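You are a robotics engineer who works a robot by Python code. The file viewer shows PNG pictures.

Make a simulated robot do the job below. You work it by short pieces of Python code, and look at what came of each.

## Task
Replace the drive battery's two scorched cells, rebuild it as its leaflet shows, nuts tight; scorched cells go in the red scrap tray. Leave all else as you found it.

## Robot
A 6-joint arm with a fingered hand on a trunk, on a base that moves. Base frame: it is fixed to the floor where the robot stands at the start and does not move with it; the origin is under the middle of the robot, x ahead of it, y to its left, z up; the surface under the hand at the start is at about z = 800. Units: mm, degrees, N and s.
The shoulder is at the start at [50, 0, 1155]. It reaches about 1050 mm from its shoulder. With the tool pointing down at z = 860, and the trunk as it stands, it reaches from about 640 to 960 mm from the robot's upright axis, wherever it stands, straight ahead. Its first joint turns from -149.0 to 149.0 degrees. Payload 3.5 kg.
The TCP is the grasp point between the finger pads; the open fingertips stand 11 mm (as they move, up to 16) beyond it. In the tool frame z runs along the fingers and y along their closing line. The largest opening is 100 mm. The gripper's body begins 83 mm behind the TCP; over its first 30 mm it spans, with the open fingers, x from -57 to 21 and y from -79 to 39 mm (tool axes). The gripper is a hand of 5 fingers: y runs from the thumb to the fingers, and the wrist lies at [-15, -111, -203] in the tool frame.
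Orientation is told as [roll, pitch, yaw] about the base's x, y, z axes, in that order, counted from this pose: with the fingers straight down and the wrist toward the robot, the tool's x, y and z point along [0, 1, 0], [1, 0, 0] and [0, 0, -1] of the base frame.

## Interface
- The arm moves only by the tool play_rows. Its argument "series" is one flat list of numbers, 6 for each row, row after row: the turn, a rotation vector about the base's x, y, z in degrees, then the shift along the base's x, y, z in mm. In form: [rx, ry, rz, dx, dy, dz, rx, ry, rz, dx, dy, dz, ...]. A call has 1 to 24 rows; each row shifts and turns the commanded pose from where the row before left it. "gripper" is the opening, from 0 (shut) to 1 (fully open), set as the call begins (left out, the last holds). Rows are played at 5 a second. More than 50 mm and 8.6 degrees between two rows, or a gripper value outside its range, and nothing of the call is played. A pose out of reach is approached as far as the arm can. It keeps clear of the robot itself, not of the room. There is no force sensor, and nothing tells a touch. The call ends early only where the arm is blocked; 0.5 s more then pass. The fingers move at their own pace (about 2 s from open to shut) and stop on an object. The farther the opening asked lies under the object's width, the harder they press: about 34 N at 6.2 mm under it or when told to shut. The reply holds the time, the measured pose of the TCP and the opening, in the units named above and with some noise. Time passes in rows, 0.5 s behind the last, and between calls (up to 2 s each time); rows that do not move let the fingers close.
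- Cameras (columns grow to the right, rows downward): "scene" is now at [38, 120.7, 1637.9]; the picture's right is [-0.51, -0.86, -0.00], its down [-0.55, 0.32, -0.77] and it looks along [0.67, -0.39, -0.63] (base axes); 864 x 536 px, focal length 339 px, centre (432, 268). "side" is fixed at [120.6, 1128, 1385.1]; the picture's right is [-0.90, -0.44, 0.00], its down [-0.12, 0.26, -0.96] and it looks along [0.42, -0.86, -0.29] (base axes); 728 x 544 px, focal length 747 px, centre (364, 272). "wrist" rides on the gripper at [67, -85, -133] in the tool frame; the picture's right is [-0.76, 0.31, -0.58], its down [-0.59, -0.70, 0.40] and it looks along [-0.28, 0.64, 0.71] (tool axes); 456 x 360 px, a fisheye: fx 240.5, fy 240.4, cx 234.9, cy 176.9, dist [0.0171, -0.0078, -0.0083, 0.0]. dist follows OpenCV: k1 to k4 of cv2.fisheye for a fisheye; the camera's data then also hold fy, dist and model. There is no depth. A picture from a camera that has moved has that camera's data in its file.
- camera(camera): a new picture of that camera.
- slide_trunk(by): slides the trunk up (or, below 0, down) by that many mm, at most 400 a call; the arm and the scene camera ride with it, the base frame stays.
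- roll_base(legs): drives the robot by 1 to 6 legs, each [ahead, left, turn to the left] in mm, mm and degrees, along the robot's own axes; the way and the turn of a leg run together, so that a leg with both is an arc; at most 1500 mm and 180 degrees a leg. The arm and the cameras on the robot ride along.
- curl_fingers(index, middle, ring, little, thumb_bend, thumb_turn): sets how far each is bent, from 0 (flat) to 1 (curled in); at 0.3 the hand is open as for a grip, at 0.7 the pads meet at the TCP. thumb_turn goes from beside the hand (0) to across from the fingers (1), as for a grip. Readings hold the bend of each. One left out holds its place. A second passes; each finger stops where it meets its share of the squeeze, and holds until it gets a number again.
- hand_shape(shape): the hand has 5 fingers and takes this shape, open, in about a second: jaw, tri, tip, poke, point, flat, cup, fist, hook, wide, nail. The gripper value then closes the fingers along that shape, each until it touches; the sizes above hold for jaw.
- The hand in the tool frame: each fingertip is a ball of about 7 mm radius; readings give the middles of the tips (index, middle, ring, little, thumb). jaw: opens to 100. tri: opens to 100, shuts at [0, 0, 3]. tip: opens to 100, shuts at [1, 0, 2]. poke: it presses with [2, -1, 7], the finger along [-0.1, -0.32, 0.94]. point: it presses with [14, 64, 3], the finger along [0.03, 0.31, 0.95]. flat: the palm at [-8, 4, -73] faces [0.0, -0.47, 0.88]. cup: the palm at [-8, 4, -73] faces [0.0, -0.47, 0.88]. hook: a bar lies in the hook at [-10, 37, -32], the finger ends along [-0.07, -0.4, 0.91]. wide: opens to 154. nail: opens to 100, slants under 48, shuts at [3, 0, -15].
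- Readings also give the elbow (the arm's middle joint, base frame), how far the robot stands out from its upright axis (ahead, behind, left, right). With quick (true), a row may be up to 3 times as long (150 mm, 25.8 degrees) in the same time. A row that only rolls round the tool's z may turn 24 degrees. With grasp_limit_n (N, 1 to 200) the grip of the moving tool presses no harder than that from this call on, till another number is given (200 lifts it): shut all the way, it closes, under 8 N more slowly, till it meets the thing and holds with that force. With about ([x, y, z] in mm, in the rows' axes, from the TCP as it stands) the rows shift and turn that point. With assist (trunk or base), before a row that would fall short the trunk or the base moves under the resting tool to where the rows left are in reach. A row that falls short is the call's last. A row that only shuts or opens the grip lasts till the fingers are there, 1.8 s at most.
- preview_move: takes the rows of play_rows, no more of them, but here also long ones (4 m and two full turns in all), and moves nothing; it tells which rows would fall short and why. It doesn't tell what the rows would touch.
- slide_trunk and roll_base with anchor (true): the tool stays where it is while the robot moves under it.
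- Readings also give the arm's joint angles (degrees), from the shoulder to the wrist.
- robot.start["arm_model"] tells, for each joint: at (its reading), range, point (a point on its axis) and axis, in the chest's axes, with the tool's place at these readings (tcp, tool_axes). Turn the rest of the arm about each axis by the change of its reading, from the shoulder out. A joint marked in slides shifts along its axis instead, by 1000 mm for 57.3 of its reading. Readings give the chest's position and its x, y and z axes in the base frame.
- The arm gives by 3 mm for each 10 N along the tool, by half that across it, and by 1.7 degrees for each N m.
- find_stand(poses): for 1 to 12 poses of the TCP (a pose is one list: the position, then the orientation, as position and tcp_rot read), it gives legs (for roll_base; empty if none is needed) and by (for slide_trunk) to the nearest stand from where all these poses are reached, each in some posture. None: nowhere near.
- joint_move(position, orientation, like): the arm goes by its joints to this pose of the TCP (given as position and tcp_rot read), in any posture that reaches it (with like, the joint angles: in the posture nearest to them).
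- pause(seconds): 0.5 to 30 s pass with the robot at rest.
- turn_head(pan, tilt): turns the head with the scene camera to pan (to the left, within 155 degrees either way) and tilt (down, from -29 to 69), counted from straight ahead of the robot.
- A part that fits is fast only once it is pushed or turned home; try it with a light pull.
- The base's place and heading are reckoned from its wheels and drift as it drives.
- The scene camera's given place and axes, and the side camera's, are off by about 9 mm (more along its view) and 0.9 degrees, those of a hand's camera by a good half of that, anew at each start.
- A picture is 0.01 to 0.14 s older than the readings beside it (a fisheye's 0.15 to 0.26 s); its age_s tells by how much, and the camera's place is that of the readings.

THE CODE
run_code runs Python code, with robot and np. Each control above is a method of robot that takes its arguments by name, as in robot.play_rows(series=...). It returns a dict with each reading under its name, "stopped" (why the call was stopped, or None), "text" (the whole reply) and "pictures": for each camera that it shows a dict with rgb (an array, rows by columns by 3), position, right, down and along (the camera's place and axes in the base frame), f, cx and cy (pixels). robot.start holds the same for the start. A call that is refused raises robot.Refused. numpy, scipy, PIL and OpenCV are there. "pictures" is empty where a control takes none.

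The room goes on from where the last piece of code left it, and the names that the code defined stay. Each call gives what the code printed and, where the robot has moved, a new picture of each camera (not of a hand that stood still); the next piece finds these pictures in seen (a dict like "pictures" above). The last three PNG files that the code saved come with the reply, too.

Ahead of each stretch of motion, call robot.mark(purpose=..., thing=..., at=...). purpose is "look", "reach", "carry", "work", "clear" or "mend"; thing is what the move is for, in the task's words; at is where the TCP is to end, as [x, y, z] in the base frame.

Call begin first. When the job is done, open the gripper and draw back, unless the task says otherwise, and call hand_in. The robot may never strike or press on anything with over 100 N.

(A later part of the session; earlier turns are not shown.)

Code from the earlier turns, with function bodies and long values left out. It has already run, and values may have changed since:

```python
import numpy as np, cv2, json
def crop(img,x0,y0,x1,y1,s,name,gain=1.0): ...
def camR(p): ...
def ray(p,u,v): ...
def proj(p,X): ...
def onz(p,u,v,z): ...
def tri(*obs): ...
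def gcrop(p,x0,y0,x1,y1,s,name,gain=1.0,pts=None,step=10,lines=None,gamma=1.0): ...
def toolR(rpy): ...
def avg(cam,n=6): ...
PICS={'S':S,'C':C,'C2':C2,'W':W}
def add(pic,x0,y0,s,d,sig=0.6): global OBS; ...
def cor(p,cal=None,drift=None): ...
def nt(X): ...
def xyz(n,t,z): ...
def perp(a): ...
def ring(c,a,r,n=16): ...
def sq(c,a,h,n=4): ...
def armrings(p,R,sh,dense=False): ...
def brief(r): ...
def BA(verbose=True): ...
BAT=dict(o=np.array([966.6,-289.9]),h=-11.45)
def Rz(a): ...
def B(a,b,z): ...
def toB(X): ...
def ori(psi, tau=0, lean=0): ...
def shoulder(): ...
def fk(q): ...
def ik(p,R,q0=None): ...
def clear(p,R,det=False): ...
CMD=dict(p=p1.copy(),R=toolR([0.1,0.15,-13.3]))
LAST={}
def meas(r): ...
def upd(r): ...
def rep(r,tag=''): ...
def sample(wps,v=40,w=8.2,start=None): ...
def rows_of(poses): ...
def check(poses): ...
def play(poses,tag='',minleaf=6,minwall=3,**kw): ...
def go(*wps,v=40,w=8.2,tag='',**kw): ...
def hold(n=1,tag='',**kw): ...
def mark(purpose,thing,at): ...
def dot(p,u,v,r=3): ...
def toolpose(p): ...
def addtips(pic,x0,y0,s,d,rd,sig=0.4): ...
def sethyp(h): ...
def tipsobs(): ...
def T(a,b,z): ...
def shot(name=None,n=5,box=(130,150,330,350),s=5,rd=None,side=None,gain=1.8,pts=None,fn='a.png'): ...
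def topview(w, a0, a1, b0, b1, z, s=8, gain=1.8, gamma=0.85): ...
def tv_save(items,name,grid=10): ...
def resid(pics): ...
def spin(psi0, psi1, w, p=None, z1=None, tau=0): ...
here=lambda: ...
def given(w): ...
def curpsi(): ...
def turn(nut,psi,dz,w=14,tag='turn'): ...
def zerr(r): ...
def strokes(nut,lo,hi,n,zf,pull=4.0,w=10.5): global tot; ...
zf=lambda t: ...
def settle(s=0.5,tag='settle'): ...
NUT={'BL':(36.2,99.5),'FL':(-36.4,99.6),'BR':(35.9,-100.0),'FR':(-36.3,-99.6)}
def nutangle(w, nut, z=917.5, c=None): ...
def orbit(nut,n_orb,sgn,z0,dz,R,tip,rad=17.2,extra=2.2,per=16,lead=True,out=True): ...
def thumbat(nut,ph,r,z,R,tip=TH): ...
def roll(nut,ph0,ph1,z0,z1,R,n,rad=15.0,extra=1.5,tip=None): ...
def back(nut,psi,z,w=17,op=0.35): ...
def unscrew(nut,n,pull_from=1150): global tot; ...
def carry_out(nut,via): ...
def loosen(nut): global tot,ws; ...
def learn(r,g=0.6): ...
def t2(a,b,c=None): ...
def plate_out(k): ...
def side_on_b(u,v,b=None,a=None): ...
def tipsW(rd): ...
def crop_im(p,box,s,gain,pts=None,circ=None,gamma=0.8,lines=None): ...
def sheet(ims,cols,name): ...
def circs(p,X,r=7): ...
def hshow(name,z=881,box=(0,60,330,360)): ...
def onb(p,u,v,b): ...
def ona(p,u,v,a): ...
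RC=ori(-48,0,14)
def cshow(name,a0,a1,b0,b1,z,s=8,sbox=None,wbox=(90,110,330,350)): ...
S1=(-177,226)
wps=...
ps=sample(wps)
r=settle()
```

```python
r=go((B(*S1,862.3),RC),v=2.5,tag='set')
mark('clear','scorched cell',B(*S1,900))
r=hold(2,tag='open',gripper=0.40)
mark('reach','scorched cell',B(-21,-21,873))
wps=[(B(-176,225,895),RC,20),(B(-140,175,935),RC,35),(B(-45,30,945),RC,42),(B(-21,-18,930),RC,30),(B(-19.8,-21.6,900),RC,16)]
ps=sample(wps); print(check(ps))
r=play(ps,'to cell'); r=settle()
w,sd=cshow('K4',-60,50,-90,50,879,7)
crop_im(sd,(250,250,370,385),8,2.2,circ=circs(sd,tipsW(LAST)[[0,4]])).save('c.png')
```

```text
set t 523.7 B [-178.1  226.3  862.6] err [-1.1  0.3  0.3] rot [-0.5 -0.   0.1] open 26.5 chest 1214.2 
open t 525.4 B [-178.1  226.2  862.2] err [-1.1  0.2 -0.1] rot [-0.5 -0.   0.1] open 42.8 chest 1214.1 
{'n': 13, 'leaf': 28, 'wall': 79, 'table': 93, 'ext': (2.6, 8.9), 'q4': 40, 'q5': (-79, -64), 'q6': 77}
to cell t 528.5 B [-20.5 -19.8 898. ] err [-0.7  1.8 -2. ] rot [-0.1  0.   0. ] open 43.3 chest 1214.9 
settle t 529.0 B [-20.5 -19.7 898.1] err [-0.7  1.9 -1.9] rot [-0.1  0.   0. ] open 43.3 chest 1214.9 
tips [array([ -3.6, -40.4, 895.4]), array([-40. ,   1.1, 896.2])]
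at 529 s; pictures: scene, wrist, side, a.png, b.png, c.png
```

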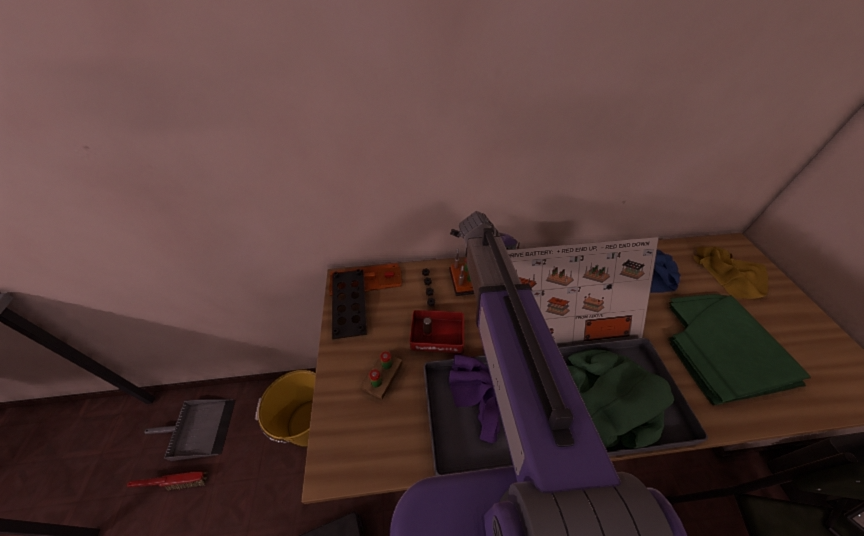

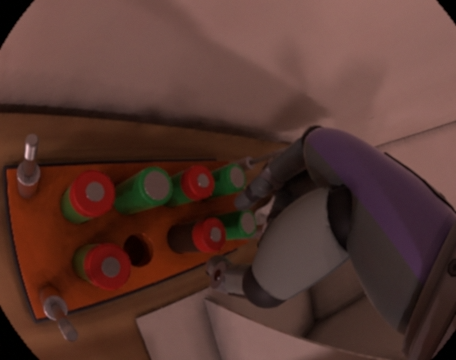

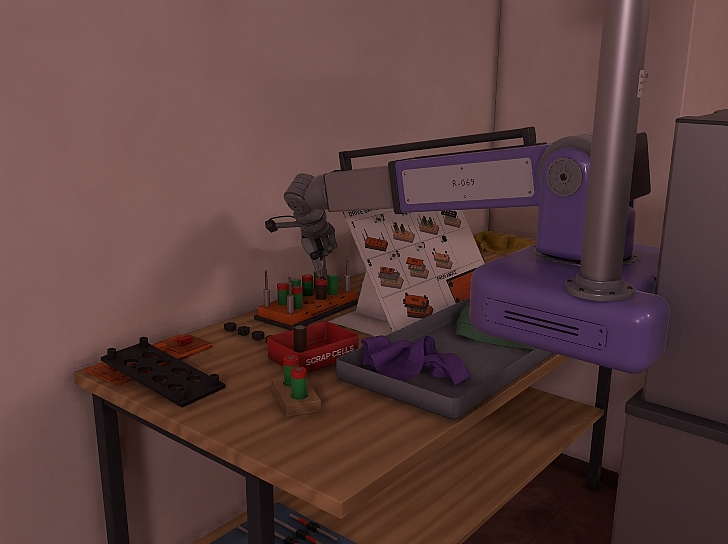

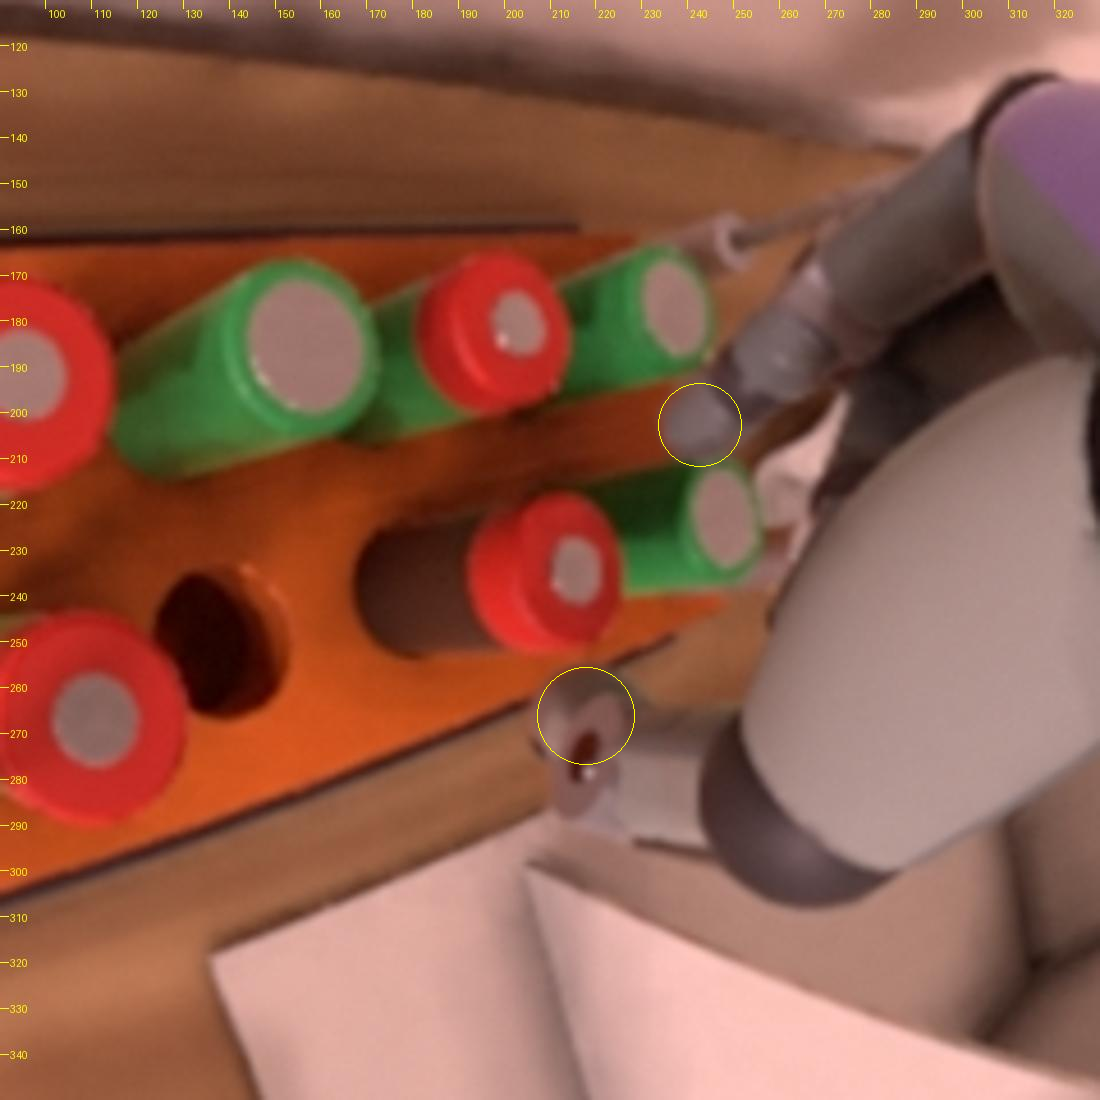

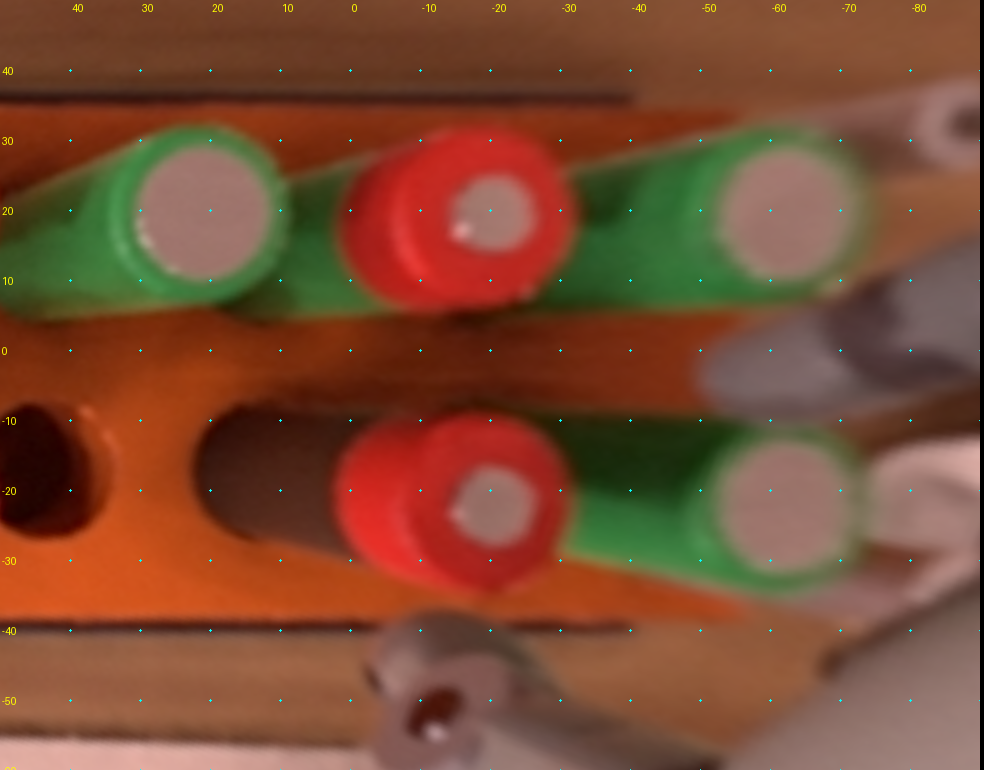

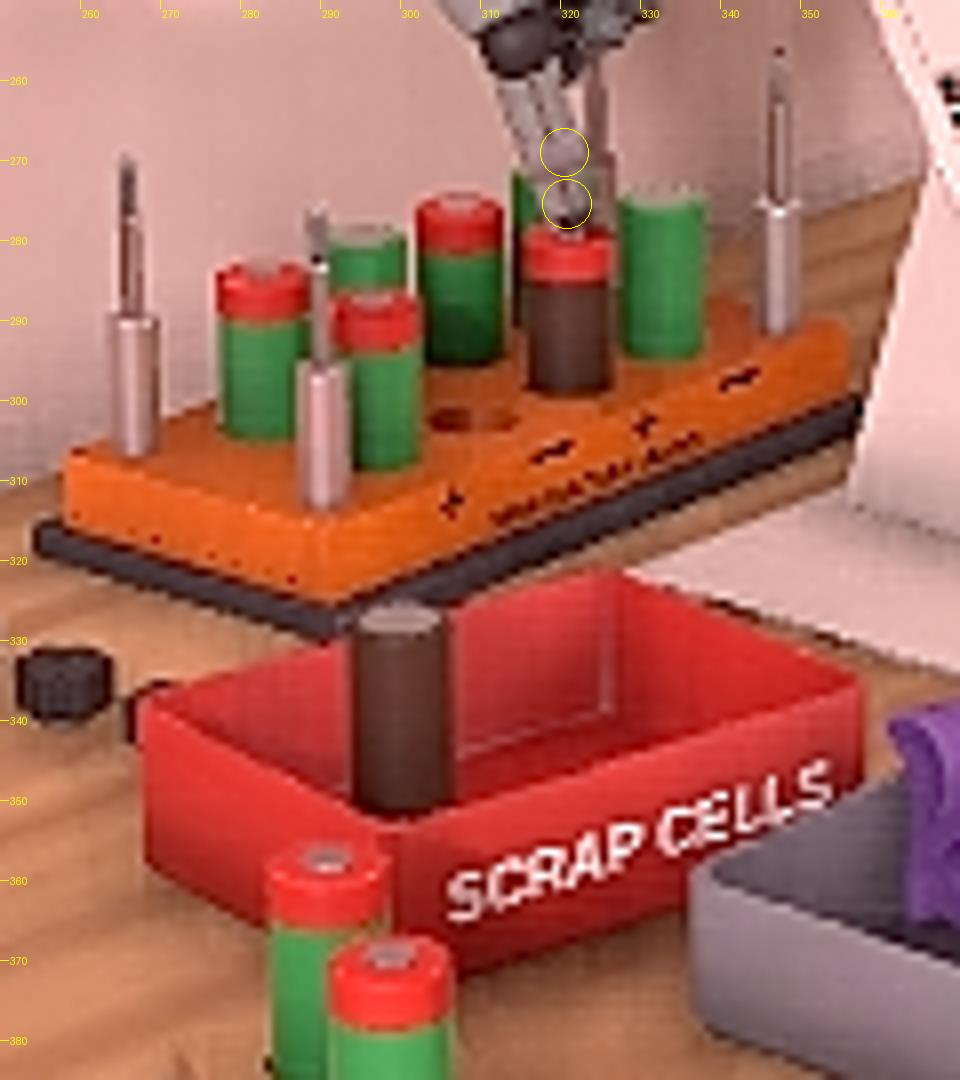

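```python
r=go((B(-20.2,-21.6,873.6),RC),v=10,tag='down')
r=hold(1,tag='pinch',gripper=0.15,grasp_limit_n=10); print(r['fingertips'])
assert 24<r['opening']<29
w=shot('K5',box=None); PICS['SDK5']=avg('side',6); CELL3=dict(cmd=CMD['p'].copy(),rd=dict(LAST))
S2=(-188,172)
mark('carry','scorched cell',B(*S2,862.5))
wps=[(B(-20.2,-21.6,893),RC,7),(B(-21,-21,935),RC,22),(B(-26,0,953),RC,25),(B(-70,70,955),RC,38),(B(-165,160,945),RC,38),(B(-186,171,915),RC,28),(B(*S2,880),RC,20),(B(*S2,866),RC,8),(B(*S2,862.5),RC,3)]
ps=sample(wps); print(check(ps))
r=play(ps,'to tray'); assert 24<r['opening']<29
r=settle()
w,sd=cshow('K6',-260,-100,100,300,803,5)
crop_im(sd,(250,250,370,385),8,2.2,circ=circs(sd,tipsW(LAST)[[0,4]])).save('c.png')
```

```text
down t 530.0 B [-20.6 -22.1 873.9] err [-0.4 -0.5  0.3] rot [-0.1  0.   0. ] open 43.3 chest 1214.9 
pinch t 531.3 B [-20.7 -22.  873.7] err [-0.5 -0.4  0.1] rot [-0.1  0.   0. ] open 26.6 chest 1214.9 
[[0.7, 17.3, 2.2], [-8.0, -14.4, -39.2], [-22.8, -17.7, -45.6], [-31.8, -16.9, -55.3], [0.0, -18.2, 1.9]]
{'n': 19, 'leaf': 25, 'wall': 79, 'table': 84, 'ext': (0.7, 9.1), 'q4': 41, 'q5': (-78, -63), 'q6': 75}
to tray t 535.3 B [-188.5  172.7  864.1] err [-0.5  0.7  1.6] rot [-0.2 -0.1  0. ] open 19.8 chest 1213.0 
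Traceback (most recent call last):
  File "code93", line 9, in <module>
    r=play(ps,'to tray'); assert 24<r['opening']<29
                                 ^^^^^^^^^^^^^^^^^^
AssertionError
at 535 s; pictures: scene, wrist, side
```

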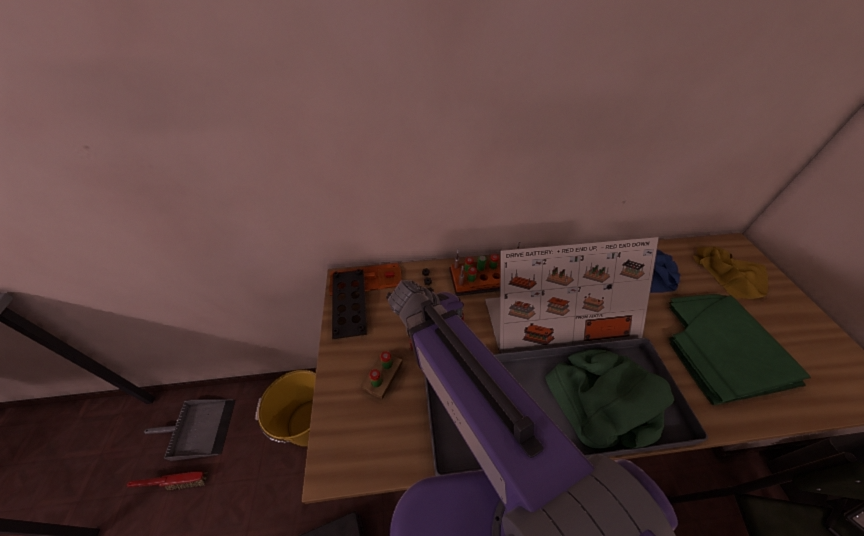

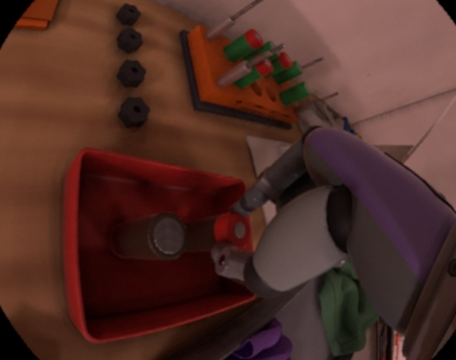

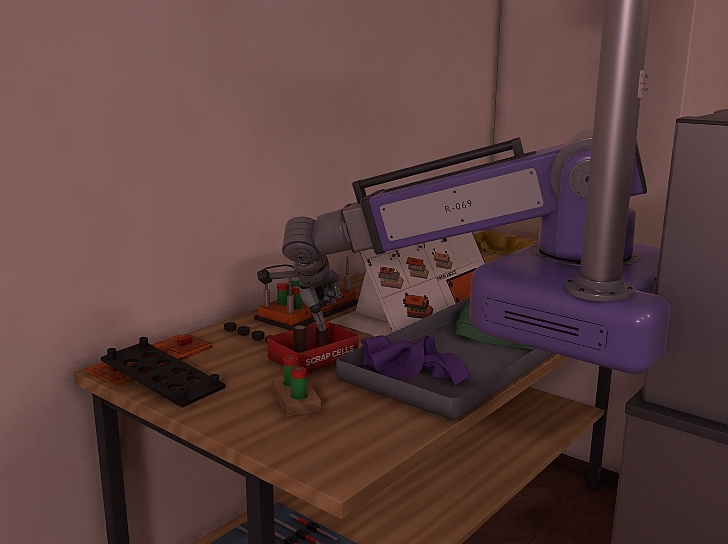

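```python
print(LAST['fingertips'],LAST['bend'])
w,sd=cshow('K6',-260,-100,100,300,803,5)
crop_im(sd,(280,290,370,375),11,2.2,circ=circs(sd,tipsW(LAST)[[0,4]])).save('c.png')
sheet([crop_im(PICS[k],(170,180,280,290),5,2.2) for k in ('K5','K6')],2,'b.png')
```

```text
[[1.5, 17.0, 4.2], [-8.7, -14.5, -49.0], [-23.1, -19.8, -54.5], [-32.2, -17.9, -63.0], [0.3, -17.4, 2.9]] [0.6, 1.0, 1.0, 1.0, 0.62, 1.0]
tips [array([-176.8,  160.4,  859.7]), array([-200.5,  185.3,  861.2])]
at 535 s; pictures: a.png, c.png, b.png
```

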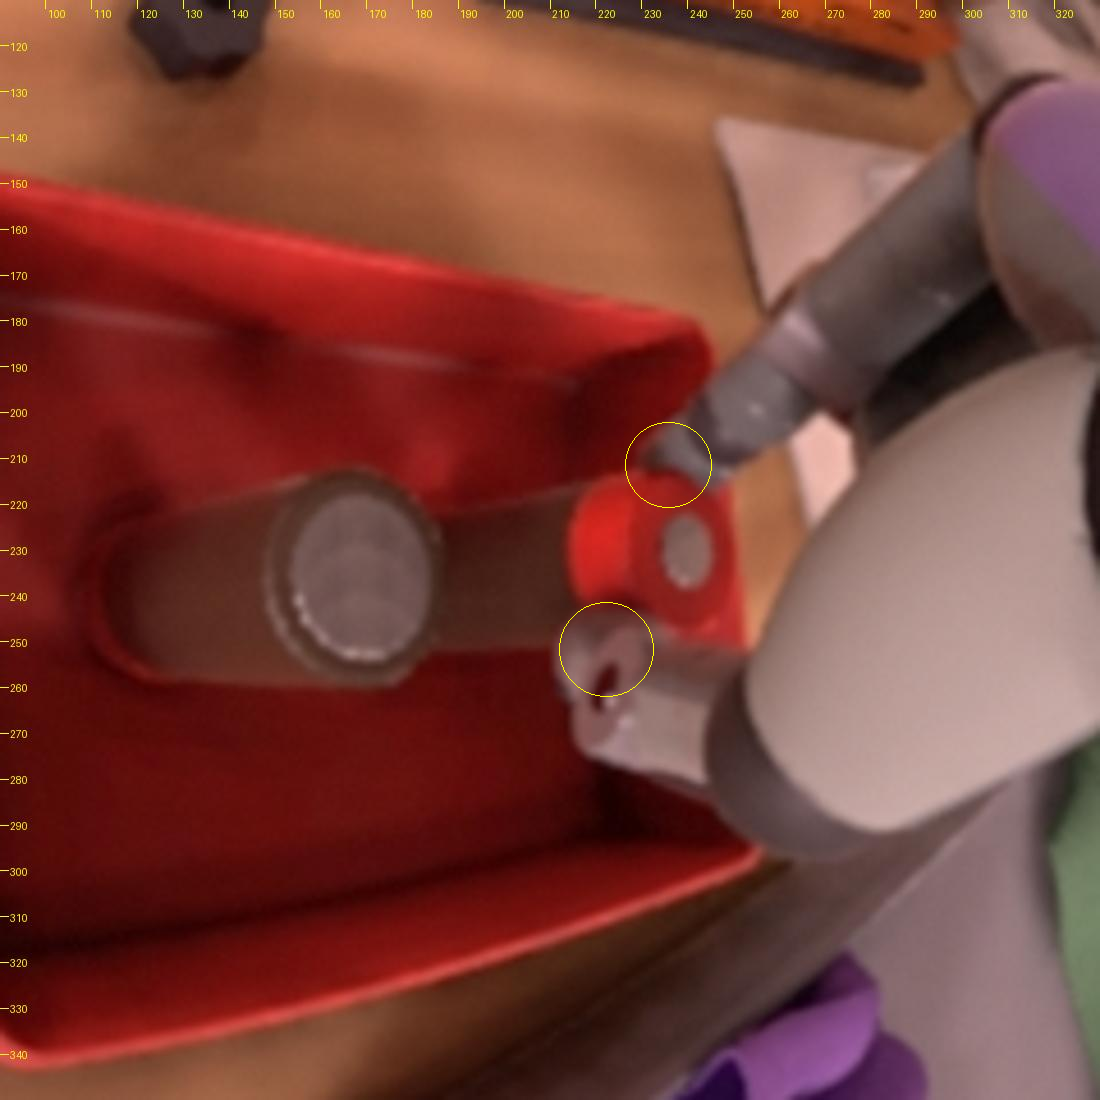

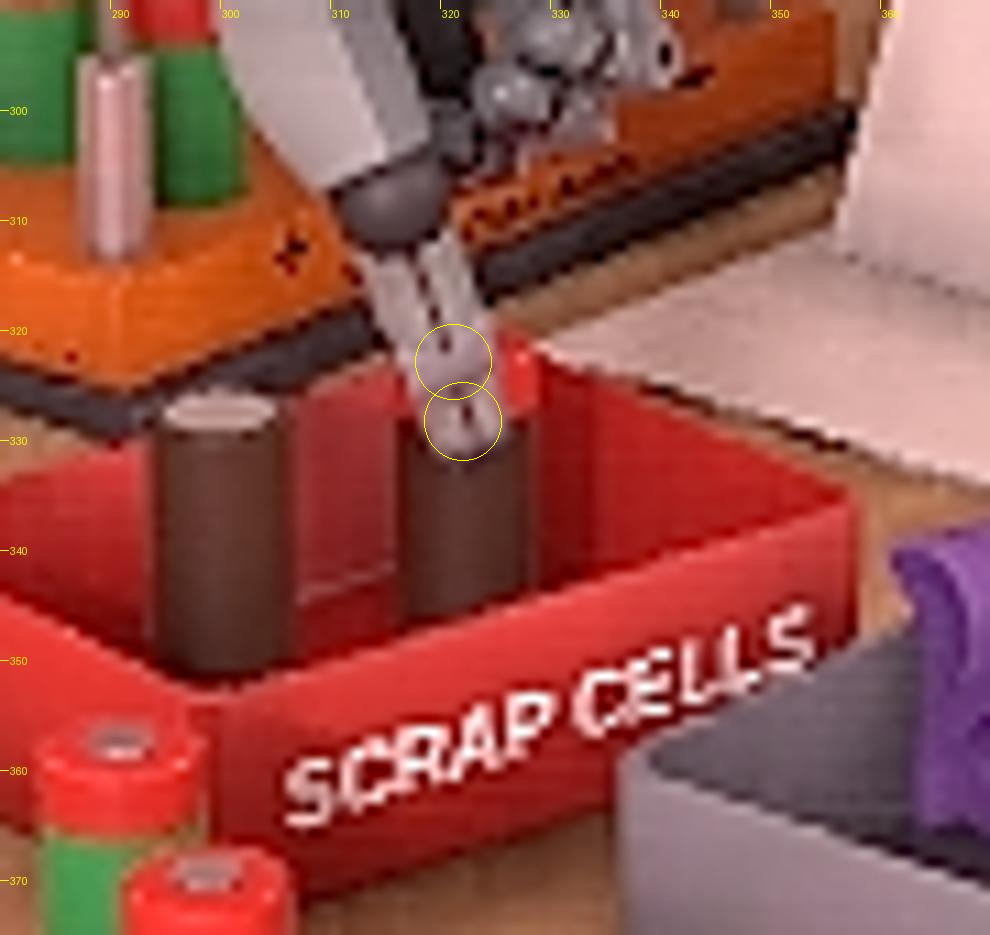

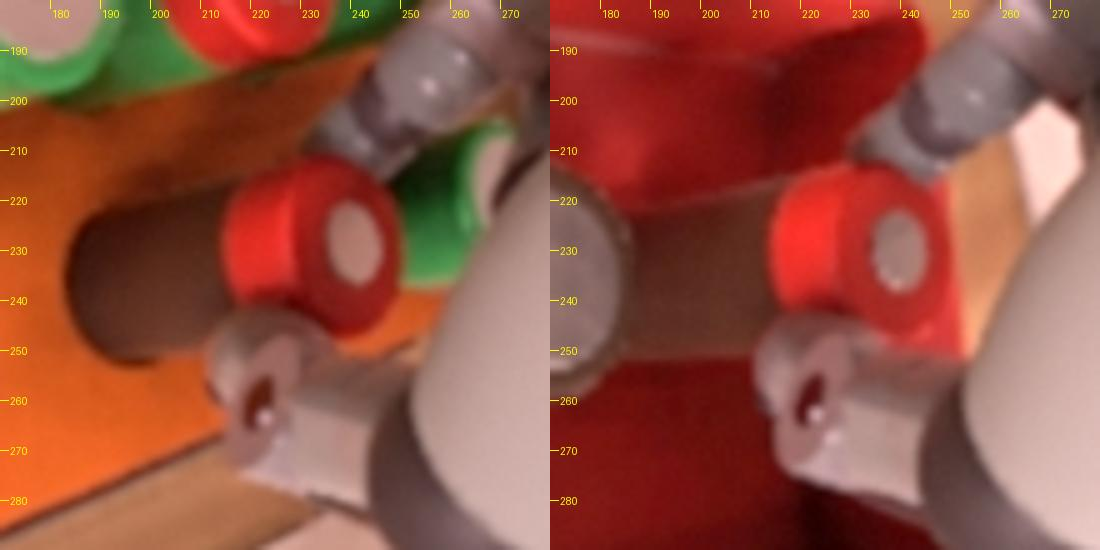

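```python
sc=avg('scene',12); sd=avg('side',12); PICS['SC39']=sc; PICS['SD39']=sd
crop_im(sc,(355,340,415,405),16,1.8).save('a.png'); crop_im(sd,(262,345,330,422),13,2.0).save('c.png')
tv_save([(sc,-380,-200,280,440,822,5.5,2.0)],'b.png',grid=20)
```

```text
at 535 s; pictures: a.png, c.png, b.png
```

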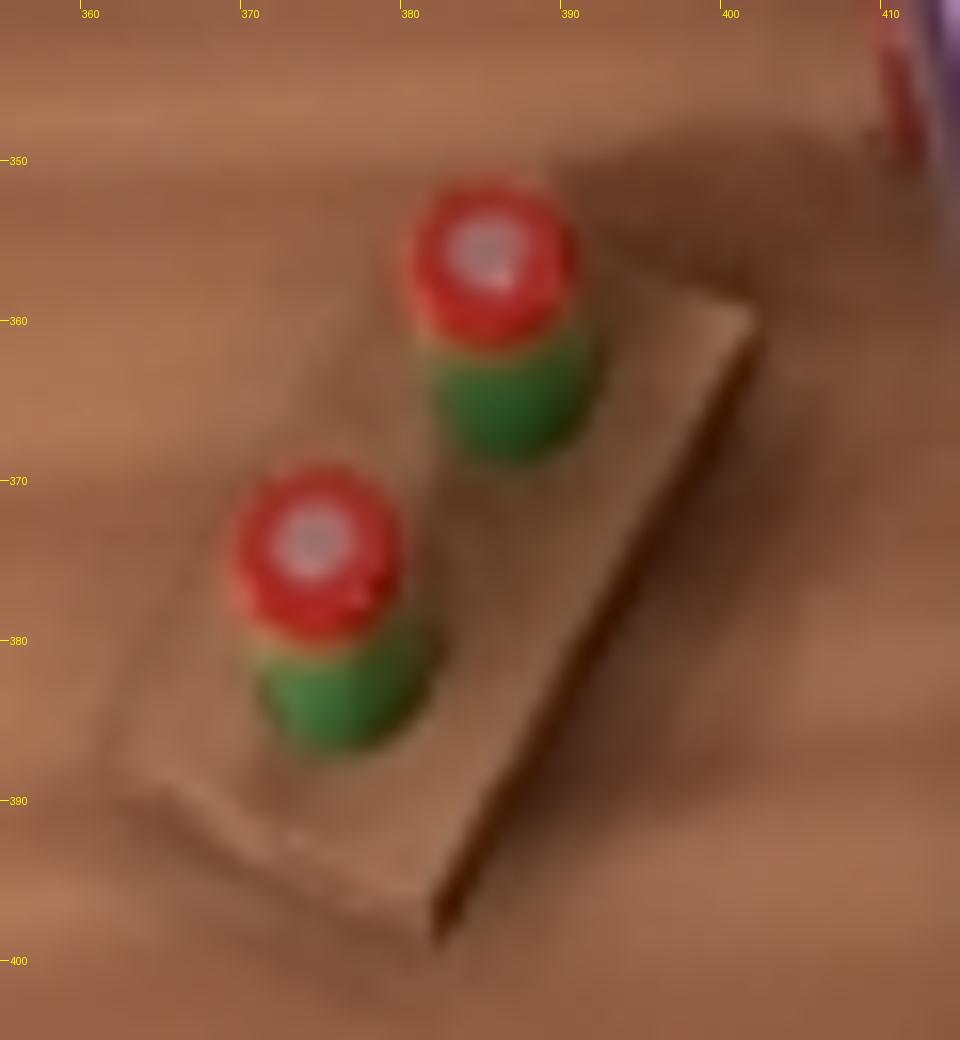

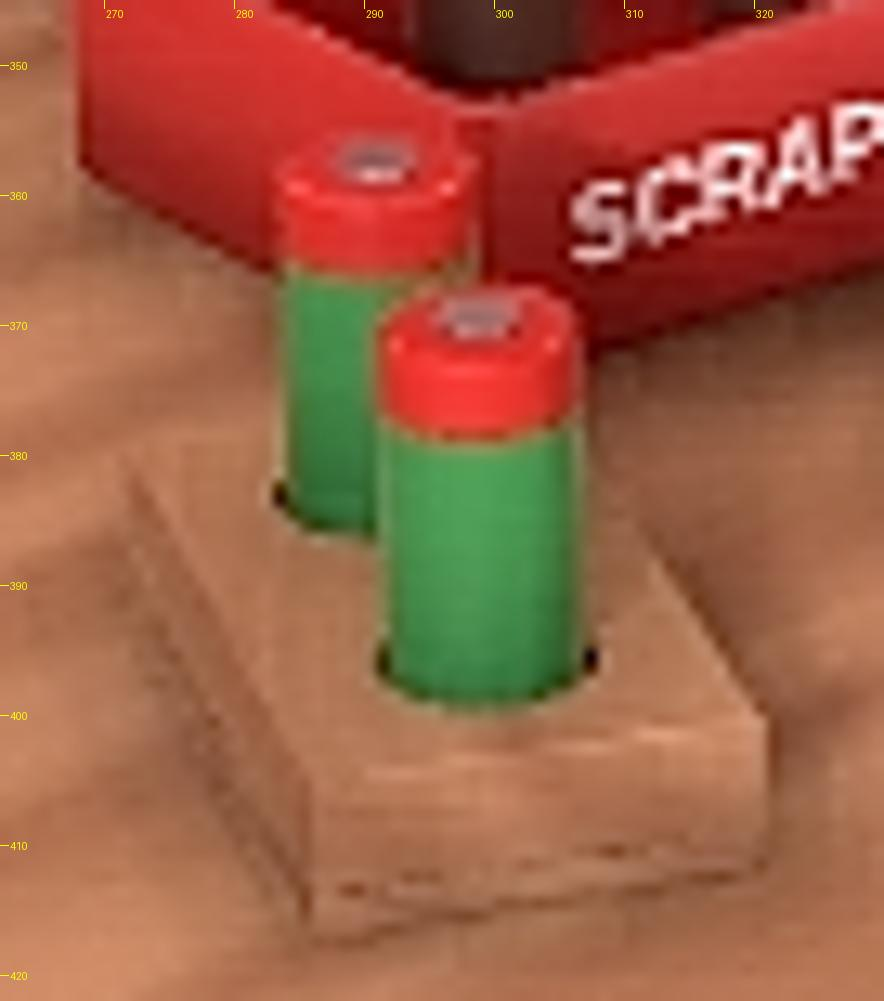

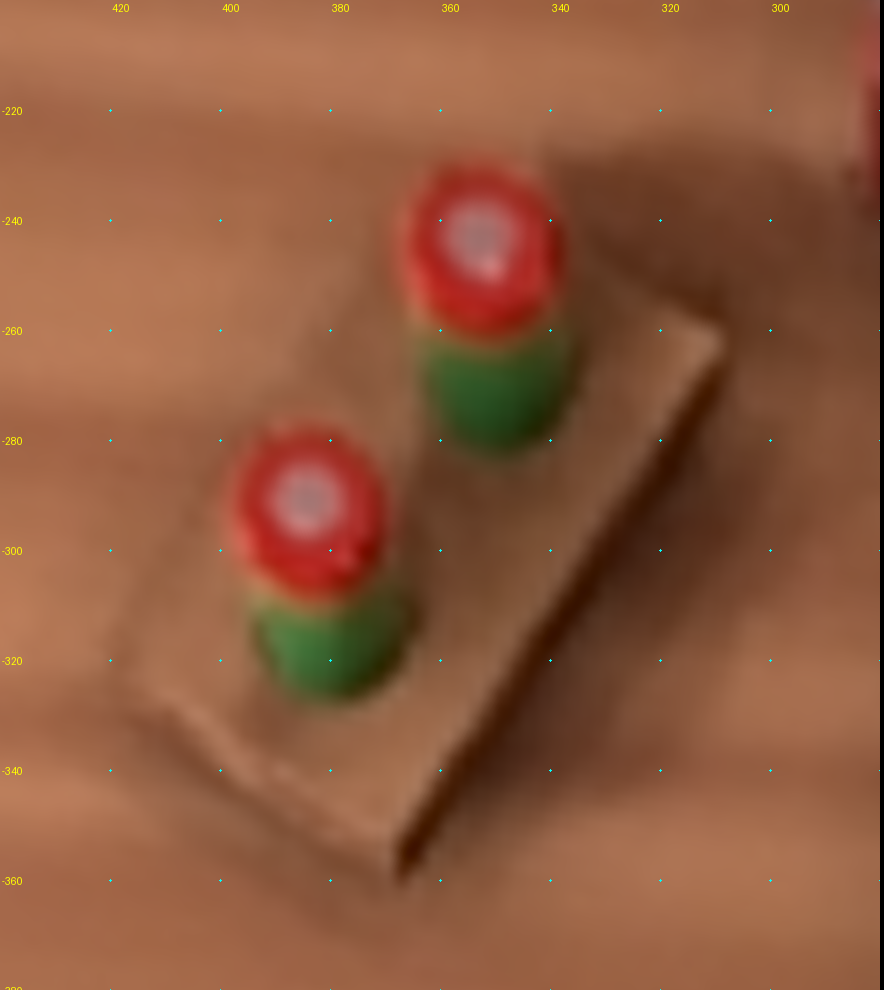

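```python
def tri2(obs):
    A=np.zeros((3,3)); b=np.zeros(3)
    for p,u,v in obs:
        o,d=ray(cor(p),u,v); M=np.eye(3)-np.outer(d,d); A+=M; b+=M@o
    X=np.linalg.solve(A,b); return toB(X),[np.round(proj(cor(p),X)-[u,v],1) for p,u,v in obs]
print(tri2([(sc,385.6,355.7),(sd,290.7,357.2)])); print(tri2([(sc,374.7,373.7),(sd,298.8,369.2)]))
def hand_sph(op=26):
    y=op/2+5
    S=[(1,y,3,7),(2,y+5,-6,7),(2,y+9,-14,7.5),(4,y+15,-32,9),(7,y/2+30,-52,9),(10,42,-72,11),
       (-10,28,-34,9),(-9,5,-33,8),(-8,-16,-49,7),(-10,36,-54,9),(-10,44,-74,11),
       (-26,24,-37,9),(-24,2,-38,8),(-23,-19,-54,7),(-27,33,-58,9),(-28,42,-78,11),
       (-40,18,-46,8.5),(-36,0,-48,7.5),(-32,-17,-62,7),(-44,26,-66,9),(-47,34,-86,11),
       (0,-y,2.5,7),(0,-y-6,-13,10),(0,-y*.7-14,-29,9),(0,-y*.4-22,-45,12),(5,-25,-72,17),(5,-25,-95,15),(67,-87,-145,20)]
    for x in (-46,-27,-8,10):
        for t in (0,.33,.66,1): S.append((x*(1-.3*t),30-80*t,-84-50*t,13))
    return np.array(S,float)
def sbox(P,c,ang,h,z0,z1):
    d=(P[:,:2]-c)@Rz(ang)[:2,:2]; q=np.c_[np.abs(d)-h,np.abs(P[:,2]-(z0+z1)/2)-(z1-z0)/2]
    return np.linalg.norm(np.maximum(q,0),axis=1)+np.minimum(q.max(1),0)
def scyl(P,c,r,z0,z1):
    q=np.c_[np.linalg.norm(P[:,:2]-c,axis=1)-r,np.abs(P[:,2]-(z0+z1)/2)-(z1-z0)/2]
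    return np.linalg.norm(np.maximum(q,0),axis=1)+np.minimum(q.max(1),0)
OB={'table':lambda P:P[:,2]-801,'tray':lambda P:sbox(P,(-188,198),-12,(55,76),800,846),'block':lambda P:sbox(P,(-291,365),-33,(55,31),800,822),
    'holder':lambda P:np.minimum(sbox(P,(-100,454),0,(60,51),800,827),sbox(P,(15,454),0,(58,51),800,850)),'lid':lambda P:sbox(P,(56,402),1,(51,116),800,823),
    'nuts':lambda P:sbox(P,(-15,200),0,(76,13),800,817),'base':lambda P:sbox(P,(0,0),0,(56,121),800,834),'grey':lambda P:sbox(P,(-450,-50),0,(170,300),800,845),
    'scrap':lambda P:np.minimum(scyl(P,S1,13,800,869),scyl(P,S2,13,800,869)),
    'cellA':lambda P:scyl(P,(-268,350),13,800,871),'cellB':lambda P:scyl(P,(-314,380),13,800,871)}
for k,c in NUT.items(): OB['stud'+k]=(lambda P,c=c:np.minimum(scyl(P,c[:2],3,800,917.5),scyl(P,c[:2],6,800,874)))
for i,a in enumerate((-21,21)):
    for j,b in enumerate((63,21,-21,-63)): OB['c'+'FB'[i]+str(j+1)]=(lambda P,c=(a,b):scyl(P,c,13,800,880.5))
def hclear(poses,op=26,skip=(),n=4):
    S=hand_sph(op); best={}
    for p,R in poses:
        P=(p+S[:,:3]@R.T-np.r_[BAT['o'],0])@Rz(BAT['h'])
        for k,f in OB.items():
            if k in skip: continue
            d=f(P)-S[:,3]; i=int(d.argmin())
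            if k not in best or d[i]<best[k][0]: best[k]=(round(float(d[i]),1),i)
    return sorted([(v[0],k,v[1]) for k,v in best.items()])[:n]
print('insertion col 2')
for psi in (-48,-56,-64):
  for L in (40,45):
    for z in (874,880):
        ps_=[(B(-21,21,z),ori(psi,0,L))]; print(psi,L,z,hclear(ps_,34,('cF2',)),clear(*ps_[0]))
print('flip spot')
for psi in (-30,-50,-70,-90):
  for sp in [(-60,310),(-70,330),(-90,340),(-110,340),(-150,345)]:
    u=np.array([-np.sin(np.radians(psi)),np.cos(np.radians(psi))]); s2=np.array(sp)-20*u
    a=[(B(*sp,816),ori(psi,0,42))]; b=[(B(*s2,816),ori(psi,0,-50))]
    print(psi,sp,hclear(a,40,('cellA','cellB','table'),1),hclear(b,40,('cellA','cellB','table'),1),[(c['ext'],c['q5'],c['q6'],c['wall'],c['table']) for c in (clear(*a[0]),clear(*b[0]))])
```

```text
(array([-268.7,  348.9,  871.9]), [array([-0.1, -0.2]), array([0.3, 0.1])])
(array([-313.9,  378.3,  872. ]), [array([-0., -0.]), array([0.1, 0. ])])
insertion col 2
-48 40 874 [(-2.2, 'cF1', 22), (0.9, 'cB2', 2), (8.5, 'cF3', 0), (9.0, 'cB3', 2)] {'leaf': 102, 'wall': 61, 'table': 87, 'ext': np.float64(13.1), 'q4': -53, 'q5': -84, 'q6': 49}
-48 40 880 [(1.8, 'cF1', 22), (4.4, 'cB2', 2), (8.5, 'cF3', 0), (11.1, 'cB3', 2)] {'leaf': 103, 'wall': 61, 'table': 93, 'ext': np.float64(13.0), 'q4': -53, 'q5': -84, 'q6': 49}
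-48 45 874 [(-3.3, 'cF1', 22), (-0.1, 'cB2', 2), (8.2, 'cF3', 0), (9.1, 'cB3', 2)] {'leaf': 108, 'wall': 58, 'table': 84, 'ext': np.float64(13.9), 'q4': -55, 'q5': -87, 'q6': 47}
-48 45 880 [(0.7, 'cF1', 22), (3.2, 'cB2', 2), (8.2, 'cF3', 0), (10.8, 'cB3', 2)] {'leaf': 109, 'wall': 58, 'table': 90, 'ext': np.float64(13.8), 'q4': -55, 'q5': -87, 'q6': 47}
-56 40 874 [(-5.0, 'cF1', 22), (5.3, 'cB2', 2), (5.7, 'cF3', 0), (7.1, 'cB3', 2)] {'leaf': 98, 'wall': 52, 'table': 87, 'ext': np.float64(14.4), 'q4': -51, 'q5': -90, 'q6': 53}
-56 40 880 [(0.1, 'cF1', 22), (5.7, 'cF3', 0), (7.8, 'cB2', 2), (9.4, 'cB3', 2)] {'leaf': 99, 'wall': 52, 'table': 93, 'ext': np.float64(14.3), 'q4': -51, 'q5': -90, 'q6': 53}
-56 45 874 [(-6.1, 'cF1', 22), (4.3, 'cB2', 2), (5.5, 'cF3', 0), (6.9, 'cB3', 2)] {'leaf': 103, 'wall': 47, 'table': 84, 'ext': np.float64(15.2), 'q4': -53, 'q5': -93, 'q6': 51}
-56 45 880 [(-0.9, 'cF1', 22), (5.5, 'cF3', 0), (6.6, 'cB2', 2), (8.9, 'cB3', 2)] {'leaf': 103, 'wall': 47, 'table': 90, 'ext': np.float64(15.1), 'q4': -53, 'q5': -93, 'q6': 51}
-64 40 874 [(-6.4, 'cF1', 22), (3.4, 'cF3', 0), (6.5, 'cB3', 2), (9.6, 'cB2', 3)] {'leaf': 93, 'wall': 31, 'table': 87, 'ext': np.float64(15.5), 'q4': -49, 'q5': -96, 'q6': 57}
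-64 40 880 [(-0.5, 'cF1', 22), (3.4, 'cF3', 0), (8.8, 'cB3', 2), (11.7, 'cB2', 2)] {'leaf': 93, 'wall': 31, 'table': 93, 'ext': np.float64(15.5), 'q4': -49, 'q5': -96, 'q6': 57}
-64 45 874 [(-7.3, 'cF1', 22), (3.2, 'cF3', 0), (6.1, 'cB3', 2), (7.2, 'cB2', 3)] {'leaf': 96, 'wall': 26, 'table': 84, 'ext': np.float64(16.4), 'q4': -51, 'q5': -99, 'q6': 55}
-64 45 880 [(-1.3, 'cF1', 22), (3.2, 'cF3', 0), (8.1, 'cB3', 2), (10.6, 'cB2', 2)] {'leaf': 96, 'wall': 26, 'table': 90, 'ext': np.float64(16.3), 'q4': -51, 'q5': -99, 'q6': 54}
flip spot
-30 (-60, 310) [(14.6, 'holder', 27)] [(-4.2, 'scrap', 31)] [(np.float64(14.4), -88, 56, 117, 28), (np.float64(2.8), -4, -39, 161, 6)]
-30 (-70, 330) [(14.9, 'holder', 25)] [(-10.1, 'tray', 29)] [(np.float64(14.5), -89, 57, 127, 28), (np.float64(2.6), -2, -57, 172, 6)]
-30 (-90, 340) [(18.6, 'holder', 40)] [(-16.1, 'scrap', 30)] [(np.float64(13.9), -90, 58, 148, 28), (np.float64(1.7), -2, -107, 192, 6)]
-30 (-110, 340) [(18.7, 'holder', 24)] [(-24.2, 'tray', 28)] [(np.float64(13.0), -91, 59, 167, 28), (np.float64(0.8), -3, -120, 212, 6)]
-30 (-150, 345) [(15.6, 'holder', 24)] [(-30.3, 'tray', 19)] [(np.float64(11.4), -92, 61, 208, 28), (np.float64(-0.9), -6, -136, 252, 6)]
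-50 (-60, 310) [(8.9, 'holder', 27)] [(-12.6, 'tray', 28)] [(np.float64(17.2), -102, 66, 107, 28), (np.float64(2.6), -21, 163, 179, 6)]
-50 (-70, 330) [(8.9, 'holder', 27)] [(-24.2, 'tray', 28)] [(np.float64(17.3), -103, 67, 118, 28), (np.float64(2.5), -23, 163, 189, 6)]
-50 (-90, 340) [(8.9, 'holder', 27)] [(-24.2, 'tray', 28)] [(np.float64(16.6), -103, 68, 138, 28), (np.float64(1.8), -25, 166, 210, 6)]
-50 (-110, 340) [(10.8, 'holder', 27)] [(-24.2, 'tray', 28)] [(np.float64(15.7), -104, 69, 158, 28), (np.float64(0.9), -26, 169, 230, 6)]
-50 (-150, 345) [(14.5, 'holder', 24)] [(-27.2, 'tray', 19)] [(np.float64(14.0), -105, 71, 198, 28), (np.float64(-0.6), -29, 173, 270, 6)]
-70 (-60, 310) [(8.9, 'holder', 27)] [(-24.2, 'tray', 28)] [(np.float64(19.5), -113, 78, 62, 28), (np.float64(4.2), -45, 167, 197, 6)]
-70 (-70, 330) [(8.9, 'holder', 27)] [(-21.7, 'tray', 20)] [(np.float64(19.5), -114, 80, 73, 28), (np.float64(4.2), -47, 167, 208, 6)]
-70 (-90, 340) [(8.9, 'holder', 27)] [(-18.1, 'tray', 20)] [(np.float64(18.7), -114, 81, 93, 28), (np.float64(3.6), -49, 169, 228, 6)]
-70 (-110, 340) [(8.9, 'holder', 27)] [(-21.7, 'tray', 20)] [(np.float64(17.8), -114, 82, 113, 28), (np.float64(2.8), -50, 171, 248, 6)]
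-70 (-150, 345) [(8.9, 'holder', 27)] [(-12.0, 'tray', 15)] [(np.float64(16.0), -115, 84, 153, 28), (np.float64(1.4), -52, 174, 288, 6)]
-90 (-60, 310) [(12.6, 'holder', 27)] [(-12.2, 'tray', 15)] [(np.float64(21.0), -122, 93, 21, 28), (np.float64(7.1), -67, 172, 214, 6)]
-90 (-70, 330) [(9.2, 'holder', 27)] [(5.2, 'tray', 15)] [(np.float64(20.9), -122, 95, 31, 28), (np.float64(7.3), -69, 173, 224, 6)]
-90 (-90, 340) [(8.9, 'holder', 27)] [(10.9, 'tray', 15)] [(np.float64(20.1), -122, 96, 51, 28), (np.float64(6.8), -70, 174, 244, 6)]
-90 (-110, 340) [(8.9, 'holder', 27)] [(6.7, 'tray', 15)] [(np.float64(19.1), -122, 97, 71, 28), (np.float64(6.0), -71, 176, 264, 6)]
-90 (-150, 345) [(8.9, 'holder', 27)] [(-2.9, 'block', 19)] [(np.float64(17.3), -122, 99, 111, 28), (np.float64(4.6), -73, 178, 305, 6)]
at 535 s; pictures: none, as the robot has not moved
```

```python
CA=(-268.7,349); CB=(-313.9,378.4)
def J(p,R): c=clear(p,R); return (float(c['ext']),c['q4'],c['q5'],c['q6'],c['wall'],c['leaf'])
for psi in (-48,-55,-65):
    x=(B(*CB,865),ori(psi,0,14)); print('pickB',psi,hclear([x],38,('cellB',),2),J(*x))
    x=(B(*CA,865),ori(psi,0,14)); print('pickA',psi,hclear([x],38,('cellA',),2),J(*x))
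    x=(B(-21,-21,874),ori(psi,0,14)); print('ins3',psi,hclear([x],36,('cF3','cF2'),3),J(*x))
    x=(B(-21,21,874),ori(psi,0,14)); print('ins2',psi,hclear([x],36,('cF2',),3),J(*x))
for psi in (-30,-15,0,15):
    x=(B(*CA,857),ori(psi,0,60)); print('flip pick',psi,hclear([x],40,('cellA','cellB'),2),J(*x))
    u=np.array([-np.sin(np.radians(psi)),np.cos(np.radians(psi))])
    for sp in [(-60,300),(-70,315),(-90,320)]:
        s2=np.array(sp)+35*u
        for nm,x in [('lay',(B(*sp,816),ori(psi,0,-30))),('pick',(B(*s2,816),ori(psi,0,47))),('stand',(B(*s2,855),ori(psi,0,-43)))]:
            print('   ',sp,nm,hclear([x],40,('cellA','cellB','table'),1),J(*x))
```

```text
pickB -48 [(3.4, 'cellA', 2), (32.8, 'block', 0)] (1.7, -36, -91, 96, 385, 310)
pickA -48 [(6.7, 'cellB', 22), (32.8, 'block', 0)] (2.3, -37, -88, 91, 339, 271)
ins3 -48 [(7.2, 'cB3', 2), (8.3, 'cB4', 2), (9.5, 'cF4', 0)] (9.1, -39, -63, 53, 80, 24)
ins2 -48 [(3.5, 'cF1', 22), (7.2, 'cB2', 2), (8.3, 'cB3', 2)] (9.0, -40, -65, 57, 81, 61)
pickB -55 [(4.8, 'cellA', 2), (32.8, 'block', 0)] (2.4, -34, -95, 101, 386, 313)
pickA -55 [(9.2, 'cellB', 22), (32.8, 'block', 0)] (3.1, -35, -92, 96, 340, 274)
ins3 -55 [(6.9, 'cF4', 0), (7.9, 'cB4', 2), (10.9, 'cB3', 2)] (9.8, -40, -68, 60, 81, 30)
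ins2 -55 [(0.6, 'cF1', 22), (6.9, 'cF3', 0), (7.9, 'cB3', 2)] (9.8, -40, -70, 63, 82, 66)
pickB -65 [(8.3, 'cellA', 2), (32.8, 'block', 0)] (3.3, -30, -99, 108, 372, 317)
pickA -65 [(13.5, 'cellB', 22), (32.8, 'block', 0)] (4.1, -32, -97, 103, 326, 277)
ins3 -65 [(3.4, 'cF4', 1), (9.0, 'cB4', 2), (16.1, 'cB3', 2)] (10.9, -40, -75, 68, 66, 31)
ins2 -65 [(-2.6, 'cF1', 22), (3.4, 'cF3', 1), (9.0, 'cB3', 2)] (10.9, -40, -77, 70, 68, 67)
flip pick -30 [(25.6, 'block', 0), (46.6, 'table', 0)] (9.1, -53, -110, 56, 321, 314)
    (-60, 300) lay [(9.6, 'tray', 18)] (3.8, -24, -21, 75, 145, 183)
    (-60, 300) pick [(-4.1, 'holder', 27)] (16.6, -54, -92, 53, 98, 309)
    (-60, 300) stand [(33.0, 'lid', 0)] (3.6, -13, -12, 72, 133, 186)
    (-70, 315) lay [(7.7, 'tray', 18)] (3.5, -28, -22, 79, 155, 198)
    (-70, 315) pick [(-5.1, 'holder', 25)] (16.6, -53, -93, 54, 108, 316)
    (-70, 315) stand [(39.9, 'lid', 0)] (3.3, -20, -12, 80, 143, 200)
    (-90, 320) lay [(3.7, 'tray', 17)] (2.6, -31, -22, 83, 175, 207)
    (-90, 320) pick [(5.1, 'holder', 40)] (15.9, -53, -94, 55, 129, 322)
    (-90, 320) stand [(32.5, 'tray', 19)] (2.4, -26, -12, 87, 163, 208)
flip pick -15 [(25.6, 'block', 0), (46.6, 'table', 0)] (6.9, -59, -100, 51, 336, 323)
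    (-60, 300) lay [(21.4, 'tray', 13)] (4.2, 17, -20, 23, 142, 148)
    (-60, 300) pick [(5.7, 'holder', 25)] (13.9, -58, -81, 47, 120, 315)
    (-60, 300) stand [(37.4, 'lid', 0)] (4.0, 46, -19, 3, 136, 143)
    (-70, 315) lay [(11.5, 'tray', 18)] (3.8, 13, -20, 28, 152, 166)
    (-70, 315) pick [(-0.1, 'holder', 5)] (14.0, -58, -82, 48, 130, 324)
    (-70, 315) stand [(42.7, 'tray', 18)] (3.6, 43, -17, 7, 146, 159)
    (-90, 320) lay [(2.7, 'tray', 18)] (2.9, 11, -19, 30, 172, 175)
    (-90, 320) pick [(-2.8, 'holder', 5)] (13.2, -57, -83, 49, 151, 330)
    (-90, 320) stand [(39.0, 'tray', 17)] (2.7, 43, -16, 7, 166, 168)
flip pick 0 [(25.6, 'block', 0), (46.6, 'table', 0)] (4.4, -64, -89, 47, 353, 331)
    (-60, 300) lay [(20.4, 'tray', 24)] (5.3, 41, -30, -13, 141, 109)
    (-60, 300) pick [(0.5, 'holder', 5)] (11.1, -62, -69, 42, 144, 316)
    (-60, 300) stand [(44.2, 'lid', 0)] (5.1, 59, -33, -20, 141, 111)
    (-70, 315) lay [(23.7, 'tray', 13)] (4.9, 40, -29, -10, 151, 124)
    (-70, 315) pick [(-3.2, 'holder', 5)] (11.1, -61, -70, 43, 154, 325)
    (-70, 315) stand [(43.4, 'holder', 0)] (4.7, 59, -32, -19, 152, 126)
    (-90, 320) lay [(6.8, 'tray', 18)] (3.9, 40, -27, -10, 171, 131)
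    (-90, 320) pick [(-2.1, 'holder', 4)] (10.4, -61, -71, 44, 174, 332)
    (-90, 320) stand [(37.7, 'tray', 18)] (3.7, 60, -31, -19, 172, 133)
flip pick 15 [(25.6, 'block', 0), (46.6, 'table', 0)] (1.7, -70, -76, 44, 365, 325)
    (-60, 300) lay [(23.7, 'tray', 24)] (6.9, 49, -42, -31, 120, 88)
    (-60, 300) pick [(-3.1, 'holder', 5)] (8.3, -65, -55, 36, 162, 310)
    (-60, 300) stand [(48.6, 'tray', 24)] (6.7, 61, -48, -31, 128, 90)
    (-70, 315) lay [(22.7, 'tray', 24)] (6.4, 49, -41, -30, 131, 101)
    (-70, 315) pick [(-2.6, 'holder', 4)] (8.3, -65, -56, 37, 172, 319)
    (-70, 315) stand [(39.9, 'holder', 0)] (6.3, 61, -47, -30, 139, 103)
    (-90, 320) lay [(17.5, 'tray', 13)] (5.4, 49, -40, -30, 151, 105)
    (-90, 320) pick [(6.7, 'holder', 3)] (7.6, -65, -58, 39, 192, 327)
    (-90, 320) stand [(38.6, 'tray', 18)] (5.2, 62, -46, -31, 159, 107)
at 535 s; pictures: none, as the robot has not moved
```

```python
RN=ori(-52,0,14)
mark('clear','scorched cell',B(*S2,900))
r=hold(1,tag='open',gripper=0.38)
mark('reach','new cell',B(*CA,865))
wps=[(B(-189,174,893),RC,18),(B(-205,215,910),RC,30),(B(-262,335,910),RN,36),(B(CA[0]+1,CA[1]+0.5,892),RN,16)]
ps=sample(wps); print(check(ps),hclear(ps,40))
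r=play(ps,'to new'); r=settle()
w,sd=cshow('K7',-340,-230,300,420,871,8)
```

```text
open t 537.0 B [-188.4  172.8  863. ] err [-0.4  0.8  0.5] rot [-0.2 -0.1  0. ] open 37.2 chest 1212.9 
{'n': 10, 'leaf': 88, 'wall': 253, 'table': 92, 'ext': (0.6, 2.4), 'q4': 41, 'q5': (-93, -74), 'q6': 92} [(4.4, 'scrap', 0), (14.8, 'cellA', 21), (14.8, 'tray', 0), (19.9, 'cellB', 21)]
to new t 539.6 B [-269.3  349.7  892. ] err [-1.6  0.2  0. ] rot [-0.1 -0.2  0.1] open 36.8 chest 1212.9 
settle t 540.1 B [-269.2  349.6  892.1] err [-1.5  0.1  0.1] rot [-0.  -0.1  0.1] open 36.8 chest 1212.9 
tips [array([-253.3,  328.8,  888.1]), array([-286.9,  370.2,  890.1])]
at 540 s; pictures: scene, wrist, side, a.png, c.png, b.png
```

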